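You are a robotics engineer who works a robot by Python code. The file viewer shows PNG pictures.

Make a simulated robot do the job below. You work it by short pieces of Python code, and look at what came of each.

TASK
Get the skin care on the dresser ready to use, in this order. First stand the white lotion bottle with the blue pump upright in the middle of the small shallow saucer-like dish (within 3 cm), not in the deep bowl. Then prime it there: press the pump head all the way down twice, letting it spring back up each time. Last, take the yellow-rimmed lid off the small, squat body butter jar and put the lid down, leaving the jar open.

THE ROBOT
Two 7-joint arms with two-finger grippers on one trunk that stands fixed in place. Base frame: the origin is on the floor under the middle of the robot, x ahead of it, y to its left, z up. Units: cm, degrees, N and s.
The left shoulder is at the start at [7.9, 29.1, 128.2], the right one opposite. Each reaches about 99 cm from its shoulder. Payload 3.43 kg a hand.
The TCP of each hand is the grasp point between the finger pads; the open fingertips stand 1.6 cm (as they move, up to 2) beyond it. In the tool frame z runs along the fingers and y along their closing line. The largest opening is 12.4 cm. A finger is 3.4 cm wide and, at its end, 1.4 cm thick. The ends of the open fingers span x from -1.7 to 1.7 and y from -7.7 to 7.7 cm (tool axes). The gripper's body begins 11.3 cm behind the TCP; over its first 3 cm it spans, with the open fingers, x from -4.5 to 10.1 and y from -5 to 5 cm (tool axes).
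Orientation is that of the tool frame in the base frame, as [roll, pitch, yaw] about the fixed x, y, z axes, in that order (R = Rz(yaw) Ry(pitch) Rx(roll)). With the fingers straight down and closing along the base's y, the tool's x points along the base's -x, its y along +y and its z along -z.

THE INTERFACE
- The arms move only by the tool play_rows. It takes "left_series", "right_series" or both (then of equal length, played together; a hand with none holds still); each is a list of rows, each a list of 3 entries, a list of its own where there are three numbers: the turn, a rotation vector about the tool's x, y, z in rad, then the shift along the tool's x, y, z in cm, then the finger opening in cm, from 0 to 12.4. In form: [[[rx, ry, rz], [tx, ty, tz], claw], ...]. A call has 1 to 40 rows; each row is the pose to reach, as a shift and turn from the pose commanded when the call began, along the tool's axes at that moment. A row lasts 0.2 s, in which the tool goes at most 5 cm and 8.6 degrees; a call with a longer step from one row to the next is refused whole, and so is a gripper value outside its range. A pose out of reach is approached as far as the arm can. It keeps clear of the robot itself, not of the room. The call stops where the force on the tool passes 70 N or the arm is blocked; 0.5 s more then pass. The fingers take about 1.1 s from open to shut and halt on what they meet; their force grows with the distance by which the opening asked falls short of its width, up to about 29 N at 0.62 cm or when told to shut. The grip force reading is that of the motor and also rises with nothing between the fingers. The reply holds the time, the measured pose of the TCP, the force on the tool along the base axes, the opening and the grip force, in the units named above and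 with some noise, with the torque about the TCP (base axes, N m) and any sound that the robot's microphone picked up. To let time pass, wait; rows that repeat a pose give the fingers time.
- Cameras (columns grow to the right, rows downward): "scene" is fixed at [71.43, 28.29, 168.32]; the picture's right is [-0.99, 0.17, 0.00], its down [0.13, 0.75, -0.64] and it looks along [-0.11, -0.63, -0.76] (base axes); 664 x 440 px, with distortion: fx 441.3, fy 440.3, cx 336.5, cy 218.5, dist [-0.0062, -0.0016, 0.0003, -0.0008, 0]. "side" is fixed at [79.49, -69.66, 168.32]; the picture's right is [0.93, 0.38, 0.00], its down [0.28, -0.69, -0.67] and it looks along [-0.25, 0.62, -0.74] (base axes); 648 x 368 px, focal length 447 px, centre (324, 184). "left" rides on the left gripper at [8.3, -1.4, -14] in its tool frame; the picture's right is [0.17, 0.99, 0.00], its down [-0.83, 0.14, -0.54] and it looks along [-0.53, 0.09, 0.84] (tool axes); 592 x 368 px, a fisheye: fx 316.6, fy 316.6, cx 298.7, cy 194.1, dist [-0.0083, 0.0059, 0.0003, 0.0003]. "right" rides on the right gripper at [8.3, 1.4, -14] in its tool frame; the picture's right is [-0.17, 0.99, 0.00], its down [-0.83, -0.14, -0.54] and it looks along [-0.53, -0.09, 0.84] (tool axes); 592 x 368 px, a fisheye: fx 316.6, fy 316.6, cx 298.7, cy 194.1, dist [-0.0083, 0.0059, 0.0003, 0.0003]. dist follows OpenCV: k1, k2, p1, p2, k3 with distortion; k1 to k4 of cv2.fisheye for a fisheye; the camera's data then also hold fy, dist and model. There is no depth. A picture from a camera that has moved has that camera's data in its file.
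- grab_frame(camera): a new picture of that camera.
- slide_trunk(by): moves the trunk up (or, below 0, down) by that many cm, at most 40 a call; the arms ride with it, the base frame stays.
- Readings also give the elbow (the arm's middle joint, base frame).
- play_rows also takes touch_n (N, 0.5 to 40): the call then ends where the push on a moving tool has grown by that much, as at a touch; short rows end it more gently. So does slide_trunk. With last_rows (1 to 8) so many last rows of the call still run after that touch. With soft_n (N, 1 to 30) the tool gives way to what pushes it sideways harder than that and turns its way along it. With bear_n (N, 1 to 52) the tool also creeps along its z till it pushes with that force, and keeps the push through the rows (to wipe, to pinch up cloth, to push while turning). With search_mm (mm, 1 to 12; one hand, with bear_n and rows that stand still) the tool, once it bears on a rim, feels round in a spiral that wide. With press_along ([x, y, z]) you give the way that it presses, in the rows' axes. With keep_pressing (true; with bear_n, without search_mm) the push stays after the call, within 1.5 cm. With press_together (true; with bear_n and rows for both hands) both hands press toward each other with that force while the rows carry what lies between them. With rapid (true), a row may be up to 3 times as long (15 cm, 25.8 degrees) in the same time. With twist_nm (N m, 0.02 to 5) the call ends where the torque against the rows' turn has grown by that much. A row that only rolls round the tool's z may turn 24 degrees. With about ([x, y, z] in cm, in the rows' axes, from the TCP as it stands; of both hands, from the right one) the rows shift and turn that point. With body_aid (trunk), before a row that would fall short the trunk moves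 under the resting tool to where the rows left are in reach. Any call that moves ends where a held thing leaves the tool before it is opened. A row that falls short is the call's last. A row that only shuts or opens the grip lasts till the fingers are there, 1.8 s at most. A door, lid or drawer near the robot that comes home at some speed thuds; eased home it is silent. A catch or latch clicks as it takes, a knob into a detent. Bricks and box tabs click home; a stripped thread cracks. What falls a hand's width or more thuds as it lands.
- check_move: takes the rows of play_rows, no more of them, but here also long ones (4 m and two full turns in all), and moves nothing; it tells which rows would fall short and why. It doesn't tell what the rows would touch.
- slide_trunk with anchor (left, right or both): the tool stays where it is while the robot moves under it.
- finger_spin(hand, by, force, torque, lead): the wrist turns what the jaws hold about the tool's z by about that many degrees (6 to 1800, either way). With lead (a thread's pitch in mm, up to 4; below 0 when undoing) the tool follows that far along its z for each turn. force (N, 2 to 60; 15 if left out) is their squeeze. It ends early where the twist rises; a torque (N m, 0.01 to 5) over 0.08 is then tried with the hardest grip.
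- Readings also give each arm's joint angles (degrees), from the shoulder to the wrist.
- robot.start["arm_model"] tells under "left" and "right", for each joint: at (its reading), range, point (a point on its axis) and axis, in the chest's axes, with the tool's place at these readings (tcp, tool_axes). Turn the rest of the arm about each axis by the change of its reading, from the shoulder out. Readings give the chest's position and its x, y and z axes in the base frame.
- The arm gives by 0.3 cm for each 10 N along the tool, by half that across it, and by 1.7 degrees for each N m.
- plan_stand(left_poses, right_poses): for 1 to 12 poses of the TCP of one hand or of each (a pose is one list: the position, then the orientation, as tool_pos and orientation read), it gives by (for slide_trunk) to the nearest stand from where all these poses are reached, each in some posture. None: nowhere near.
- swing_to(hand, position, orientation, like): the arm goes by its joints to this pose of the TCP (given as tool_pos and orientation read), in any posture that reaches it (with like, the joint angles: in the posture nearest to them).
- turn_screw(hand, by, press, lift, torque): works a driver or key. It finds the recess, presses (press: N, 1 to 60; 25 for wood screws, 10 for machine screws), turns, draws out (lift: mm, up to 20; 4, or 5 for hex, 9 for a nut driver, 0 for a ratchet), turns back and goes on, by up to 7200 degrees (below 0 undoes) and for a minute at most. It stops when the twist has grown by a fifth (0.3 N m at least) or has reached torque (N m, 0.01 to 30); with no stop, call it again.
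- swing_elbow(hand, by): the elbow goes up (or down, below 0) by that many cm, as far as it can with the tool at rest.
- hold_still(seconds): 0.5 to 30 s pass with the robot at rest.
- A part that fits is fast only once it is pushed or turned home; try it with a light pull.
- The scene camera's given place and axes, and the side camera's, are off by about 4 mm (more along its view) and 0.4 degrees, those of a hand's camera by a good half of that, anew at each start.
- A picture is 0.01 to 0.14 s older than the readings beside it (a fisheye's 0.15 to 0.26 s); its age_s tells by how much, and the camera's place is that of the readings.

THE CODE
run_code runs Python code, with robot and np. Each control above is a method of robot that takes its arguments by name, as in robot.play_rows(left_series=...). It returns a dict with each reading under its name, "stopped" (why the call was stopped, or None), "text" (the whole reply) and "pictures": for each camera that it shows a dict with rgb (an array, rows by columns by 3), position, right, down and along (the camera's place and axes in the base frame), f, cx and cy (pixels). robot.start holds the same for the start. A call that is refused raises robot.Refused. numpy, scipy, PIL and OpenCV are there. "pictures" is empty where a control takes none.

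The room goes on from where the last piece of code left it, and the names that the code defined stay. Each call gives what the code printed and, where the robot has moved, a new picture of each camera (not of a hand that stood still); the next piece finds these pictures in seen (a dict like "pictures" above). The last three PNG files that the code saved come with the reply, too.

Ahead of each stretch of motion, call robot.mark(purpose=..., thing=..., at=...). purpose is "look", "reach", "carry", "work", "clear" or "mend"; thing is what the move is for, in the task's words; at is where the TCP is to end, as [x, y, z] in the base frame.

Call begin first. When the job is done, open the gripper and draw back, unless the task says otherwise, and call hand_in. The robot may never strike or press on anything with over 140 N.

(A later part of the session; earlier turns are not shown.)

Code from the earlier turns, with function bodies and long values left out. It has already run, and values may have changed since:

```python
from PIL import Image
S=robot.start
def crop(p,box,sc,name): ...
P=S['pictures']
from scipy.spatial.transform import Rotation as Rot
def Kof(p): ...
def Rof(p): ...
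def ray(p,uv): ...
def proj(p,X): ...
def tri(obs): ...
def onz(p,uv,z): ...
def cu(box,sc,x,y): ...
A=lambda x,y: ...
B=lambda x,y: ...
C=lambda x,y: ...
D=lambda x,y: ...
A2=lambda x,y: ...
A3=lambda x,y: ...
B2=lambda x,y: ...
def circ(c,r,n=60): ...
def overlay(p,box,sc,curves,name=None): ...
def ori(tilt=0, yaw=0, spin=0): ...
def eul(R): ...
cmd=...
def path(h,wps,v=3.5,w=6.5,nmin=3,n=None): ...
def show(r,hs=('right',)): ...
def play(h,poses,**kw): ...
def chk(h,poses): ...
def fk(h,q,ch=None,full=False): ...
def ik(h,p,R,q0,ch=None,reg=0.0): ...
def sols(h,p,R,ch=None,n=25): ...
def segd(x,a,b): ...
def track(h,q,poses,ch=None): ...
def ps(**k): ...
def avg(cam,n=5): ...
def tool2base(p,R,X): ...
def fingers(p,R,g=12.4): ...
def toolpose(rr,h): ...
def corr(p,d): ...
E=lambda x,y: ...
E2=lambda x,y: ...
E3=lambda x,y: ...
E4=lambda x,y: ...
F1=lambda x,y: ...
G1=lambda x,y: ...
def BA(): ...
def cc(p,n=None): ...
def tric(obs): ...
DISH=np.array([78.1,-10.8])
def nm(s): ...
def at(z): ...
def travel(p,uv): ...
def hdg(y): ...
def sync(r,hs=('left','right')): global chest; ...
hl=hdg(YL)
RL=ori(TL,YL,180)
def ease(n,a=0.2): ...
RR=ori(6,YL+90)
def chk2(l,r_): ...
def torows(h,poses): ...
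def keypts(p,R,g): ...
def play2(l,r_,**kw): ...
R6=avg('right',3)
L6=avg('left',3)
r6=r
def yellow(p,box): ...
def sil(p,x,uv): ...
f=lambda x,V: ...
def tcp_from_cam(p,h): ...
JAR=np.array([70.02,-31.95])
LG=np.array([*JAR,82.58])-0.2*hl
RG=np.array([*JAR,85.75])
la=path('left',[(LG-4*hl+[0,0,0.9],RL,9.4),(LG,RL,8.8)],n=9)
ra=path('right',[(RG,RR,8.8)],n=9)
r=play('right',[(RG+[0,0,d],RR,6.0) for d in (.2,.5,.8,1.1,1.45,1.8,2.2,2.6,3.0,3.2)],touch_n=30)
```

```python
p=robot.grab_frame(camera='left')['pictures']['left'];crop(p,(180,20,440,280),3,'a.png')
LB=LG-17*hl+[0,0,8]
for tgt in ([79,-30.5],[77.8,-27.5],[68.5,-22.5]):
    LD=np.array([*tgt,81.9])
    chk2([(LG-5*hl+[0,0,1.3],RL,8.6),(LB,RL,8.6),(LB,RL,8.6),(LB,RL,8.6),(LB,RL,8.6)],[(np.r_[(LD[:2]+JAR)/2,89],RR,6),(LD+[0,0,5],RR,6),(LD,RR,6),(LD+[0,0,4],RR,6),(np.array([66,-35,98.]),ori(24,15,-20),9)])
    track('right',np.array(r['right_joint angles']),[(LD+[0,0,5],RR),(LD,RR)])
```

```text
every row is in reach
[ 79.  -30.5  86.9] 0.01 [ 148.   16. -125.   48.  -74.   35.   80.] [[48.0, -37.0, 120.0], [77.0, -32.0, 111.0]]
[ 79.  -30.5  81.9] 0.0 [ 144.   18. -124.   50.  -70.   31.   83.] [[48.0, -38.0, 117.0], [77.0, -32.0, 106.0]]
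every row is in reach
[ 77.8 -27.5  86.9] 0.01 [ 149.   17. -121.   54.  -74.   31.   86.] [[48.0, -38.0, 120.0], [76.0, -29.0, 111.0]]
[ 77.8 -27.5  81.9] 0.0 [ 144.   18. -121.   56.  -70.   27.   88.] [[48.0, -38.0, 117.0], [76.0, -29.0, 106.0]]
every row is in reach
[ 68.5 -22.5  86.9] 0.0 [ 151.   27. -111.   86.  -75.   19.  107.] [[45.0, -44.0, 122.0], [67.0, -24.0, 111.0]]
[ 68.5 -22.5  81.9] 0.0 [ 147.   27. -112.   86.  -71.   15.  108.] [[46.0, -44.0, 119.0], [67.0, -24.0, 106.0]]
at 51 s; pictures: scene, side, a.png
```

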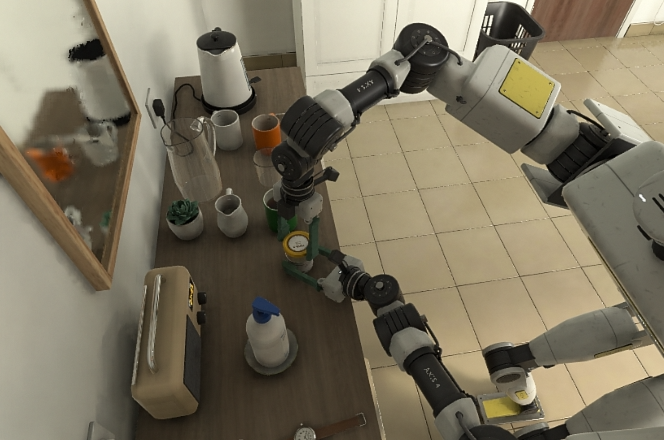

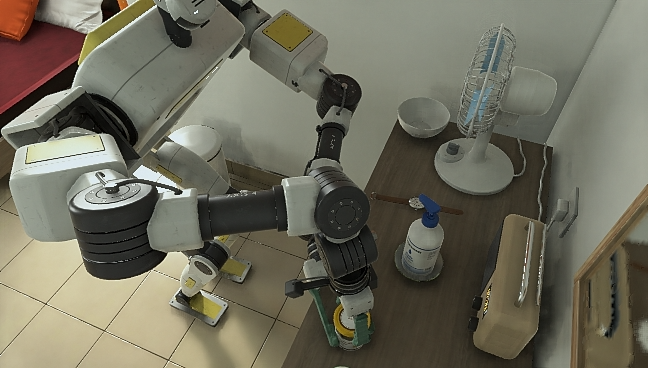

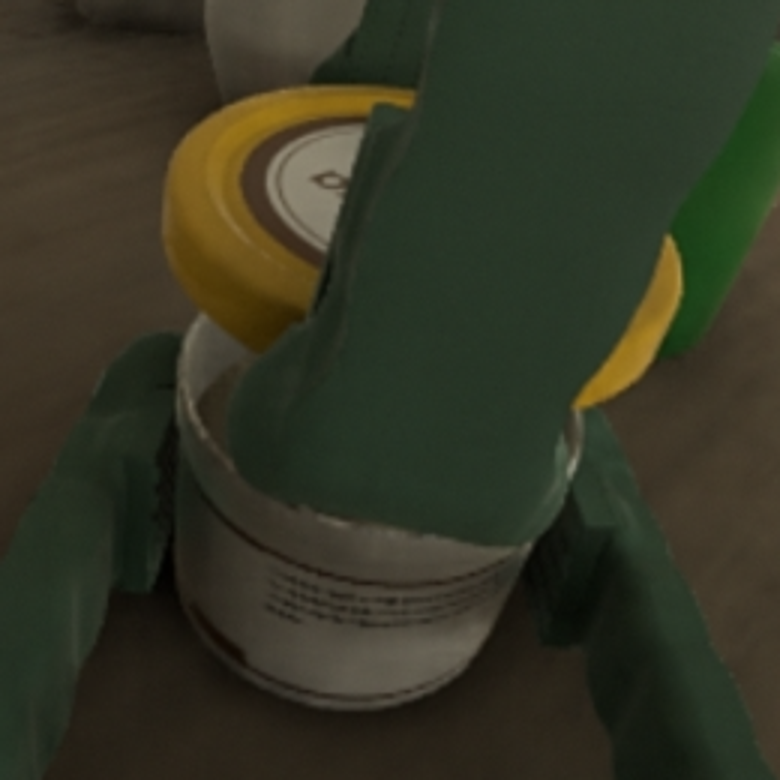

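```python
LD=np.array([79.3,-29.8,82.0])
robot.mark(purpose='clear',thing='body butter jar',at=LB.round(1).tolist())
r=play('left',[(LG,RL,8.6)]);show(r,('left',))
robot.mark(purpose='carry',thing='yellow-rimmed lid, down on the dresser beside the jar',at=LD.tolist())
lb=path('left',[(LG-5*hl+[0,0,1.3],RL,9.2),(LB,RL,10.5)],n=11)
rb=path('right',[(np.array([74.5,-31,89.2]),RR,6.0),(np.array([78.7,-29.95,87.2]),RR,6.0),(LD+[0,0,1.0],RR,6.0)],n=11)
r=play2(lb,rb);show(r,('left','right'))
if not r['stopped']:
    r=play('right',[(LD+[0,0,d],RR,6.0) for d in (.7,.45,.25,.1,-.05,-.2,-.35,-.5,-.65,-.8)],touch_n=3);show(r)
```

```text
t 52.0 stopped None
left [69.89, -31.91, 82.56] [179.2, -73.9, -47.1] F [0.6, 0.4, 0.4] T [-0.02, -0.01, 0.02] open 8.56 gf 0.0 q [109.7, -9.1, -97.9, 71.5, 2.0, -35.1, -98.5]
t 54.7 stopped None
left [58.39, -19.26, 90.55] [179.5, -73.9, -47.2] F [-0.4, 0.4, 0.0] T [0.0, -0.01, -0.04] open 10.36 gf 0.1 q [112.8, 11.1, -93.0, 115.1, -5.1, -58.2, -95.6]
right [79.24, -29.88, 82.99] [-179.9, 5.6, -138.3] F [0.6, -0.2, -0.5] T [0.01, -0.05, -0.02] open 7.17 gf 28.6 q [144.6, 15.8, -124.1, 47.6, -71.8, 31.8, 82.1]
t 56.5 stopped stopped in row 6 (right hand): the force on the tool changed by as much as was asked; the commanded pose now lies on the row's line, as far along as the tool got
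right [79.14, -29.77, 82.15] [-179.9, 5.6, -138.3] F [0.5, -0.3, 0.7] T [0.03, -0.01, 0.01] open 7.17 gf 29.1 q [143.6, 15.9, -123.7, 47.6, -71.3, 31.1, 82.3]
at 56 s; pictures: scene, right, left, side
```

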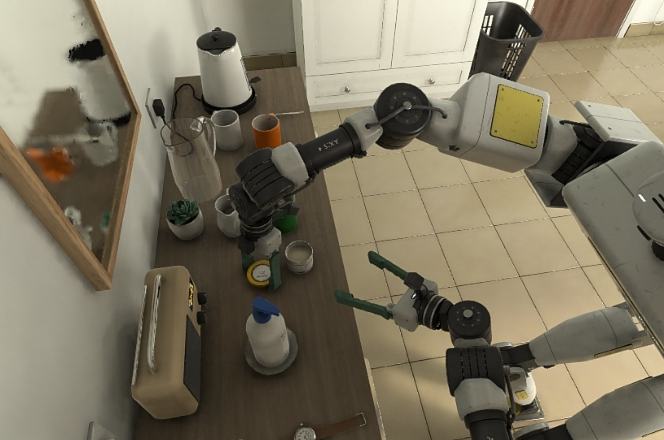

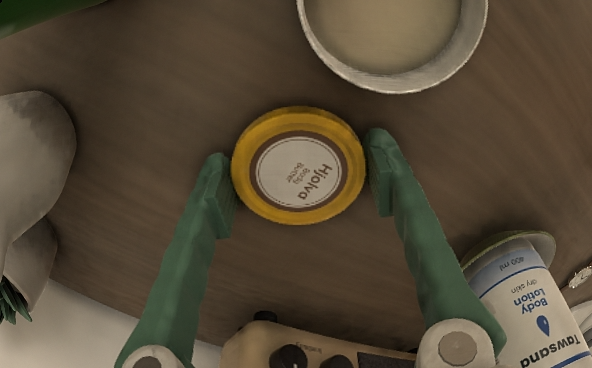

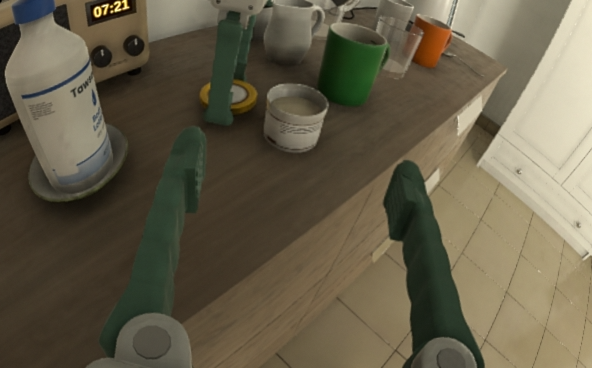

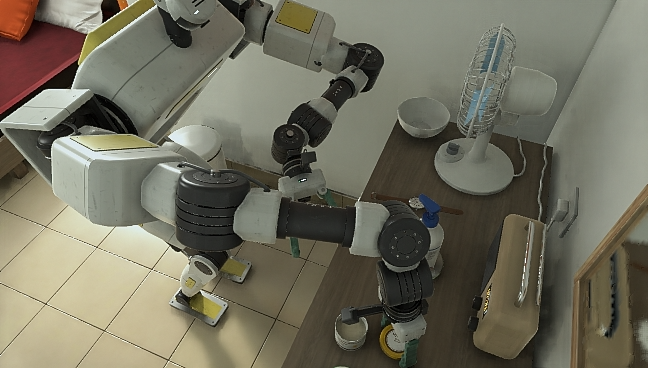

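```python
c=cmd['right'];p0=c['p'].copy();Rc=c['R']
END=np.array([68,-34,99.])
robot.mark(purpose='clear',thing='yellow-rimmed lid',at=END.tolist())
r=play('right',[(p0,Rc,9.0)]);show(r);print(r['text'][-80:])
out=path('right',[(p0+[0,0,3.5],Rc,9.2),(p0+[-3,-1,11],ori(11,30,-8),10.5),(END,ori(24,15,-20),12.4)],v=3)
t=robot.check_move(right_series=torows('right',out))['text'];print(t)
if 'every row' in t:
    r=play('right',out);show(r,('left','right'))
```

```text
t 57.2 stopped None
right [79.14, -29.77, 82.13] [-179.9, 5.6, -138.3] F [0.7, -0.3, 0.6] T [0.01, 0.0, 0.01] open 9.05 gf 0.2 q [143.6, 15.9, -123.7, 47.6, -71.3, 31.1, 82.3]
99]
chest axes: [[0.7815, 0.0, -0.6239], [0.0, 1.0, 0.0], [0.6239, 0.0, 0.7815]]
every row is in reach
t 59.9 stopped None
left [58.39, -19.31, 90.54] [179.4, -73.9, -47.2] F [0.6, -0.2, 0.3] T [0.01, 0.0, -0.02] open 10.36 gf 0.0 q [112.7, 11.1, -93.2, 115.0, -4.7, -58.1, -95.8]
right [68.25, -34.0, 98.87] [-171.2, 22.8, -143.3] F [-1.0, 0.2, 0.0] T [0.01, 0.0, 0.0] open 12.3 gf 0.0 q [163.5, 48.5, -106.5, 101.3, -76.0, 9.6, 109.2]
at 60 s; pictures: scene, right, side
```

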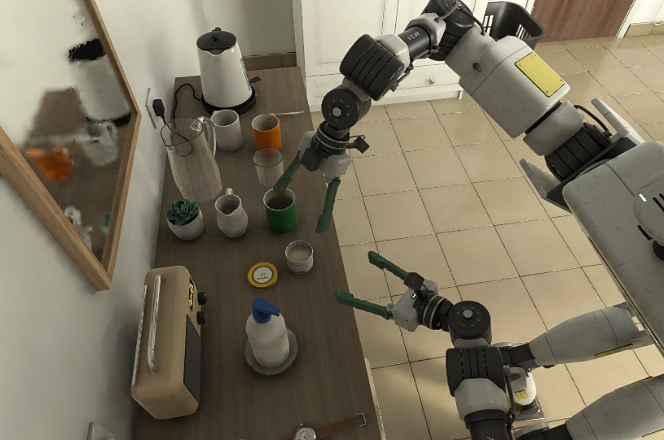

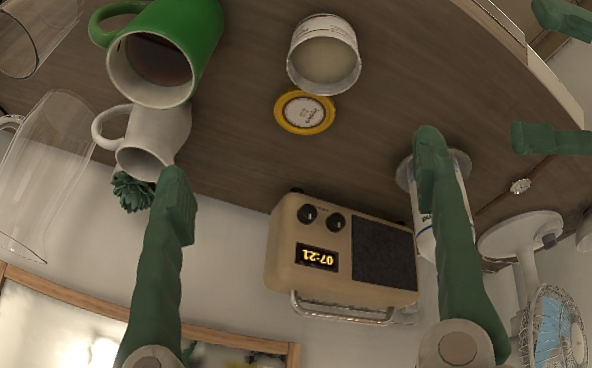

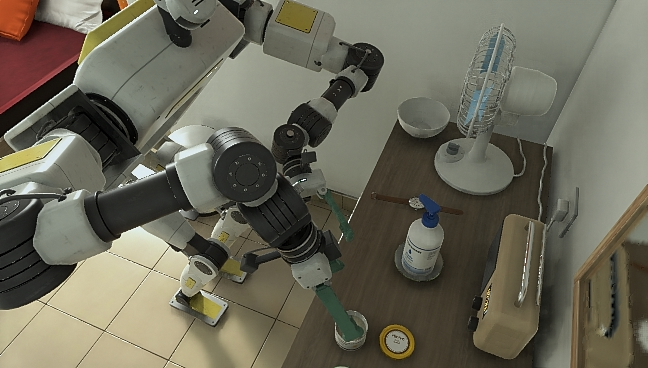

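```python
F={k:avg(k,2) for k in('scene','side','right','left')};nm(F)
cs=[circ((*DISH,82.3),5.35),circ((*DISH,81.3),3.5),circ((*DISH,92.7),3.55),circ((*DISH,97.8),1.6),circ((*DISH,101.25),1.0),circ((*JAR,85),3.1)]
overlay(cc(F['scene']),(200,170,350,390),5,cs,'a.png');overlay(cc(F['side']),(310,180,470,368),5,cs,'b.png')
Image.fromarray(np.hstack([P['scene']['rgb'][:,100:400],F['scene']['rgb'][:,100:400].astype(np.uint8)])).resize((1200,880),Image.BICUBIC).save('c.png')
```

```text
at 60 s; pictures: a.png, b.png, c.png
```

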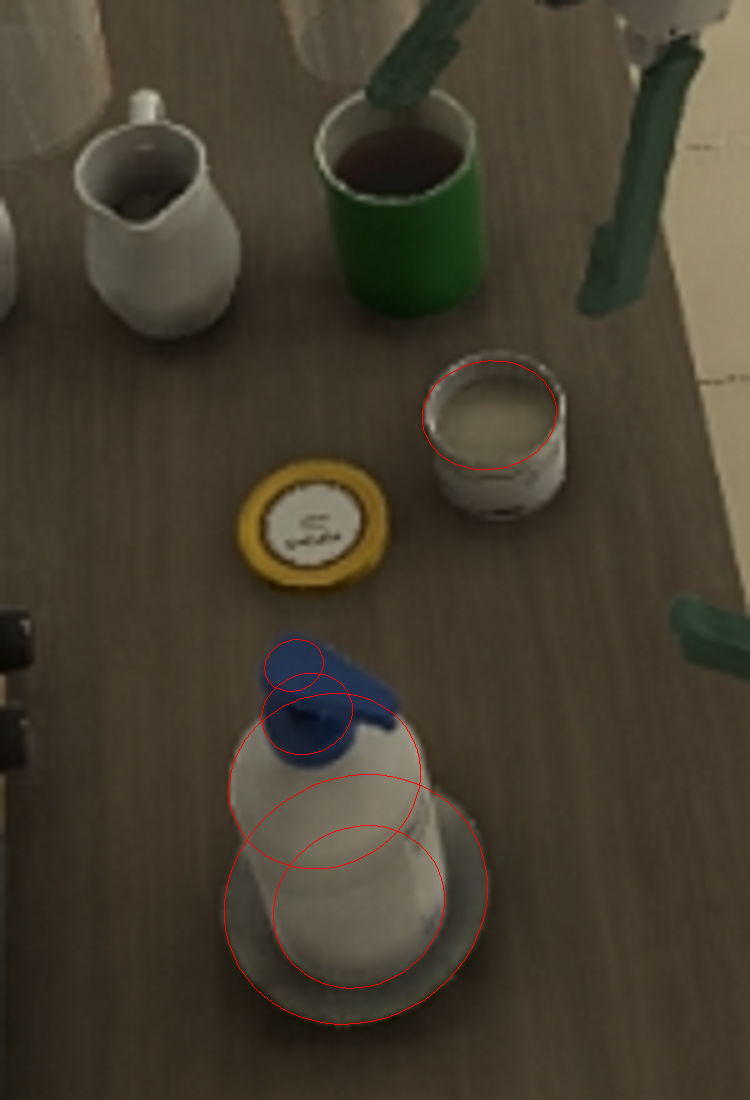

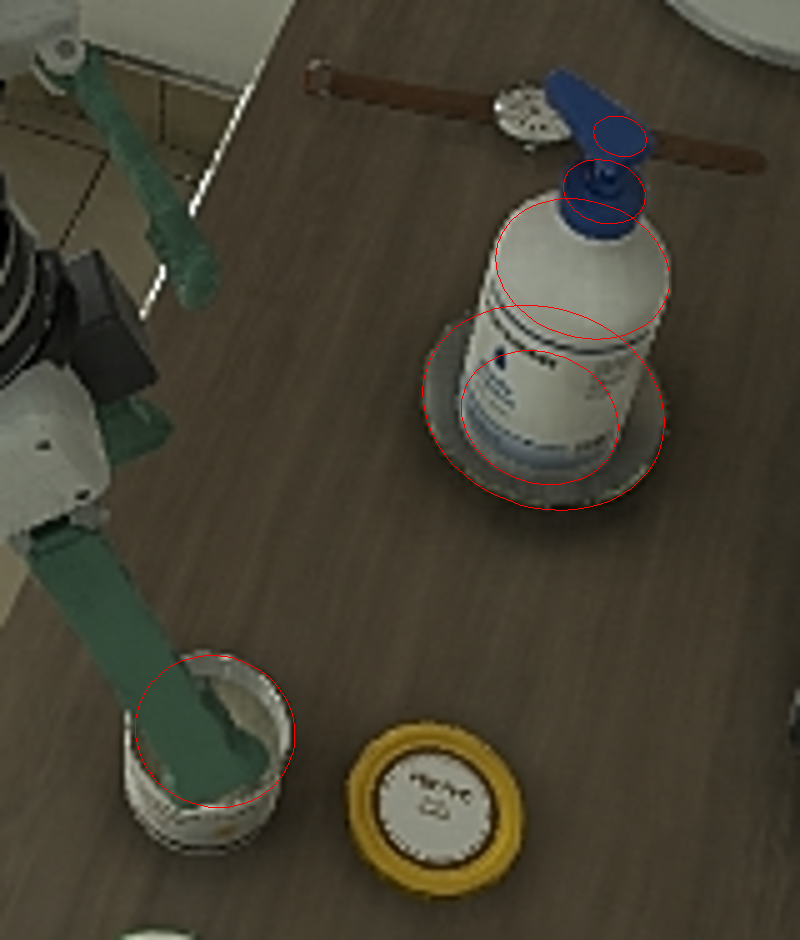

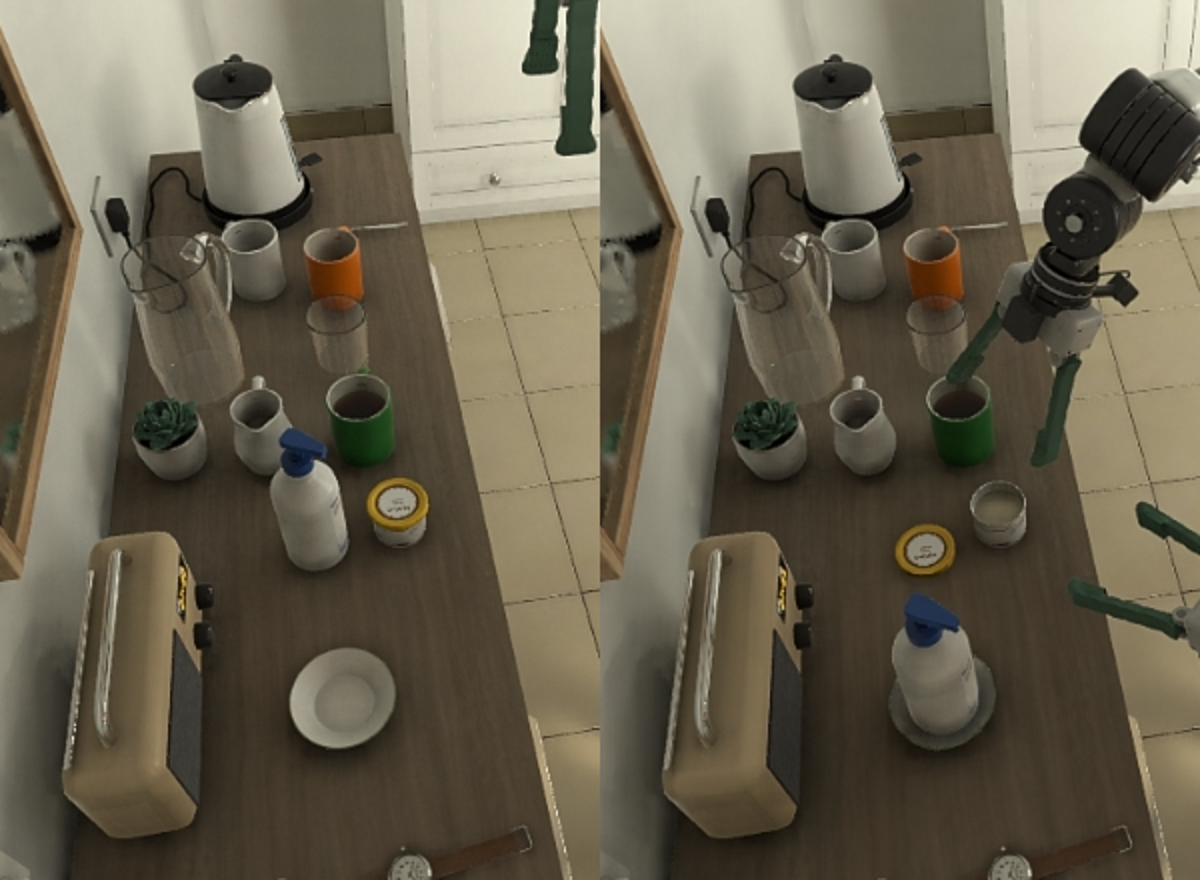

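Request:
hand_in()

```text
Handed in.
```

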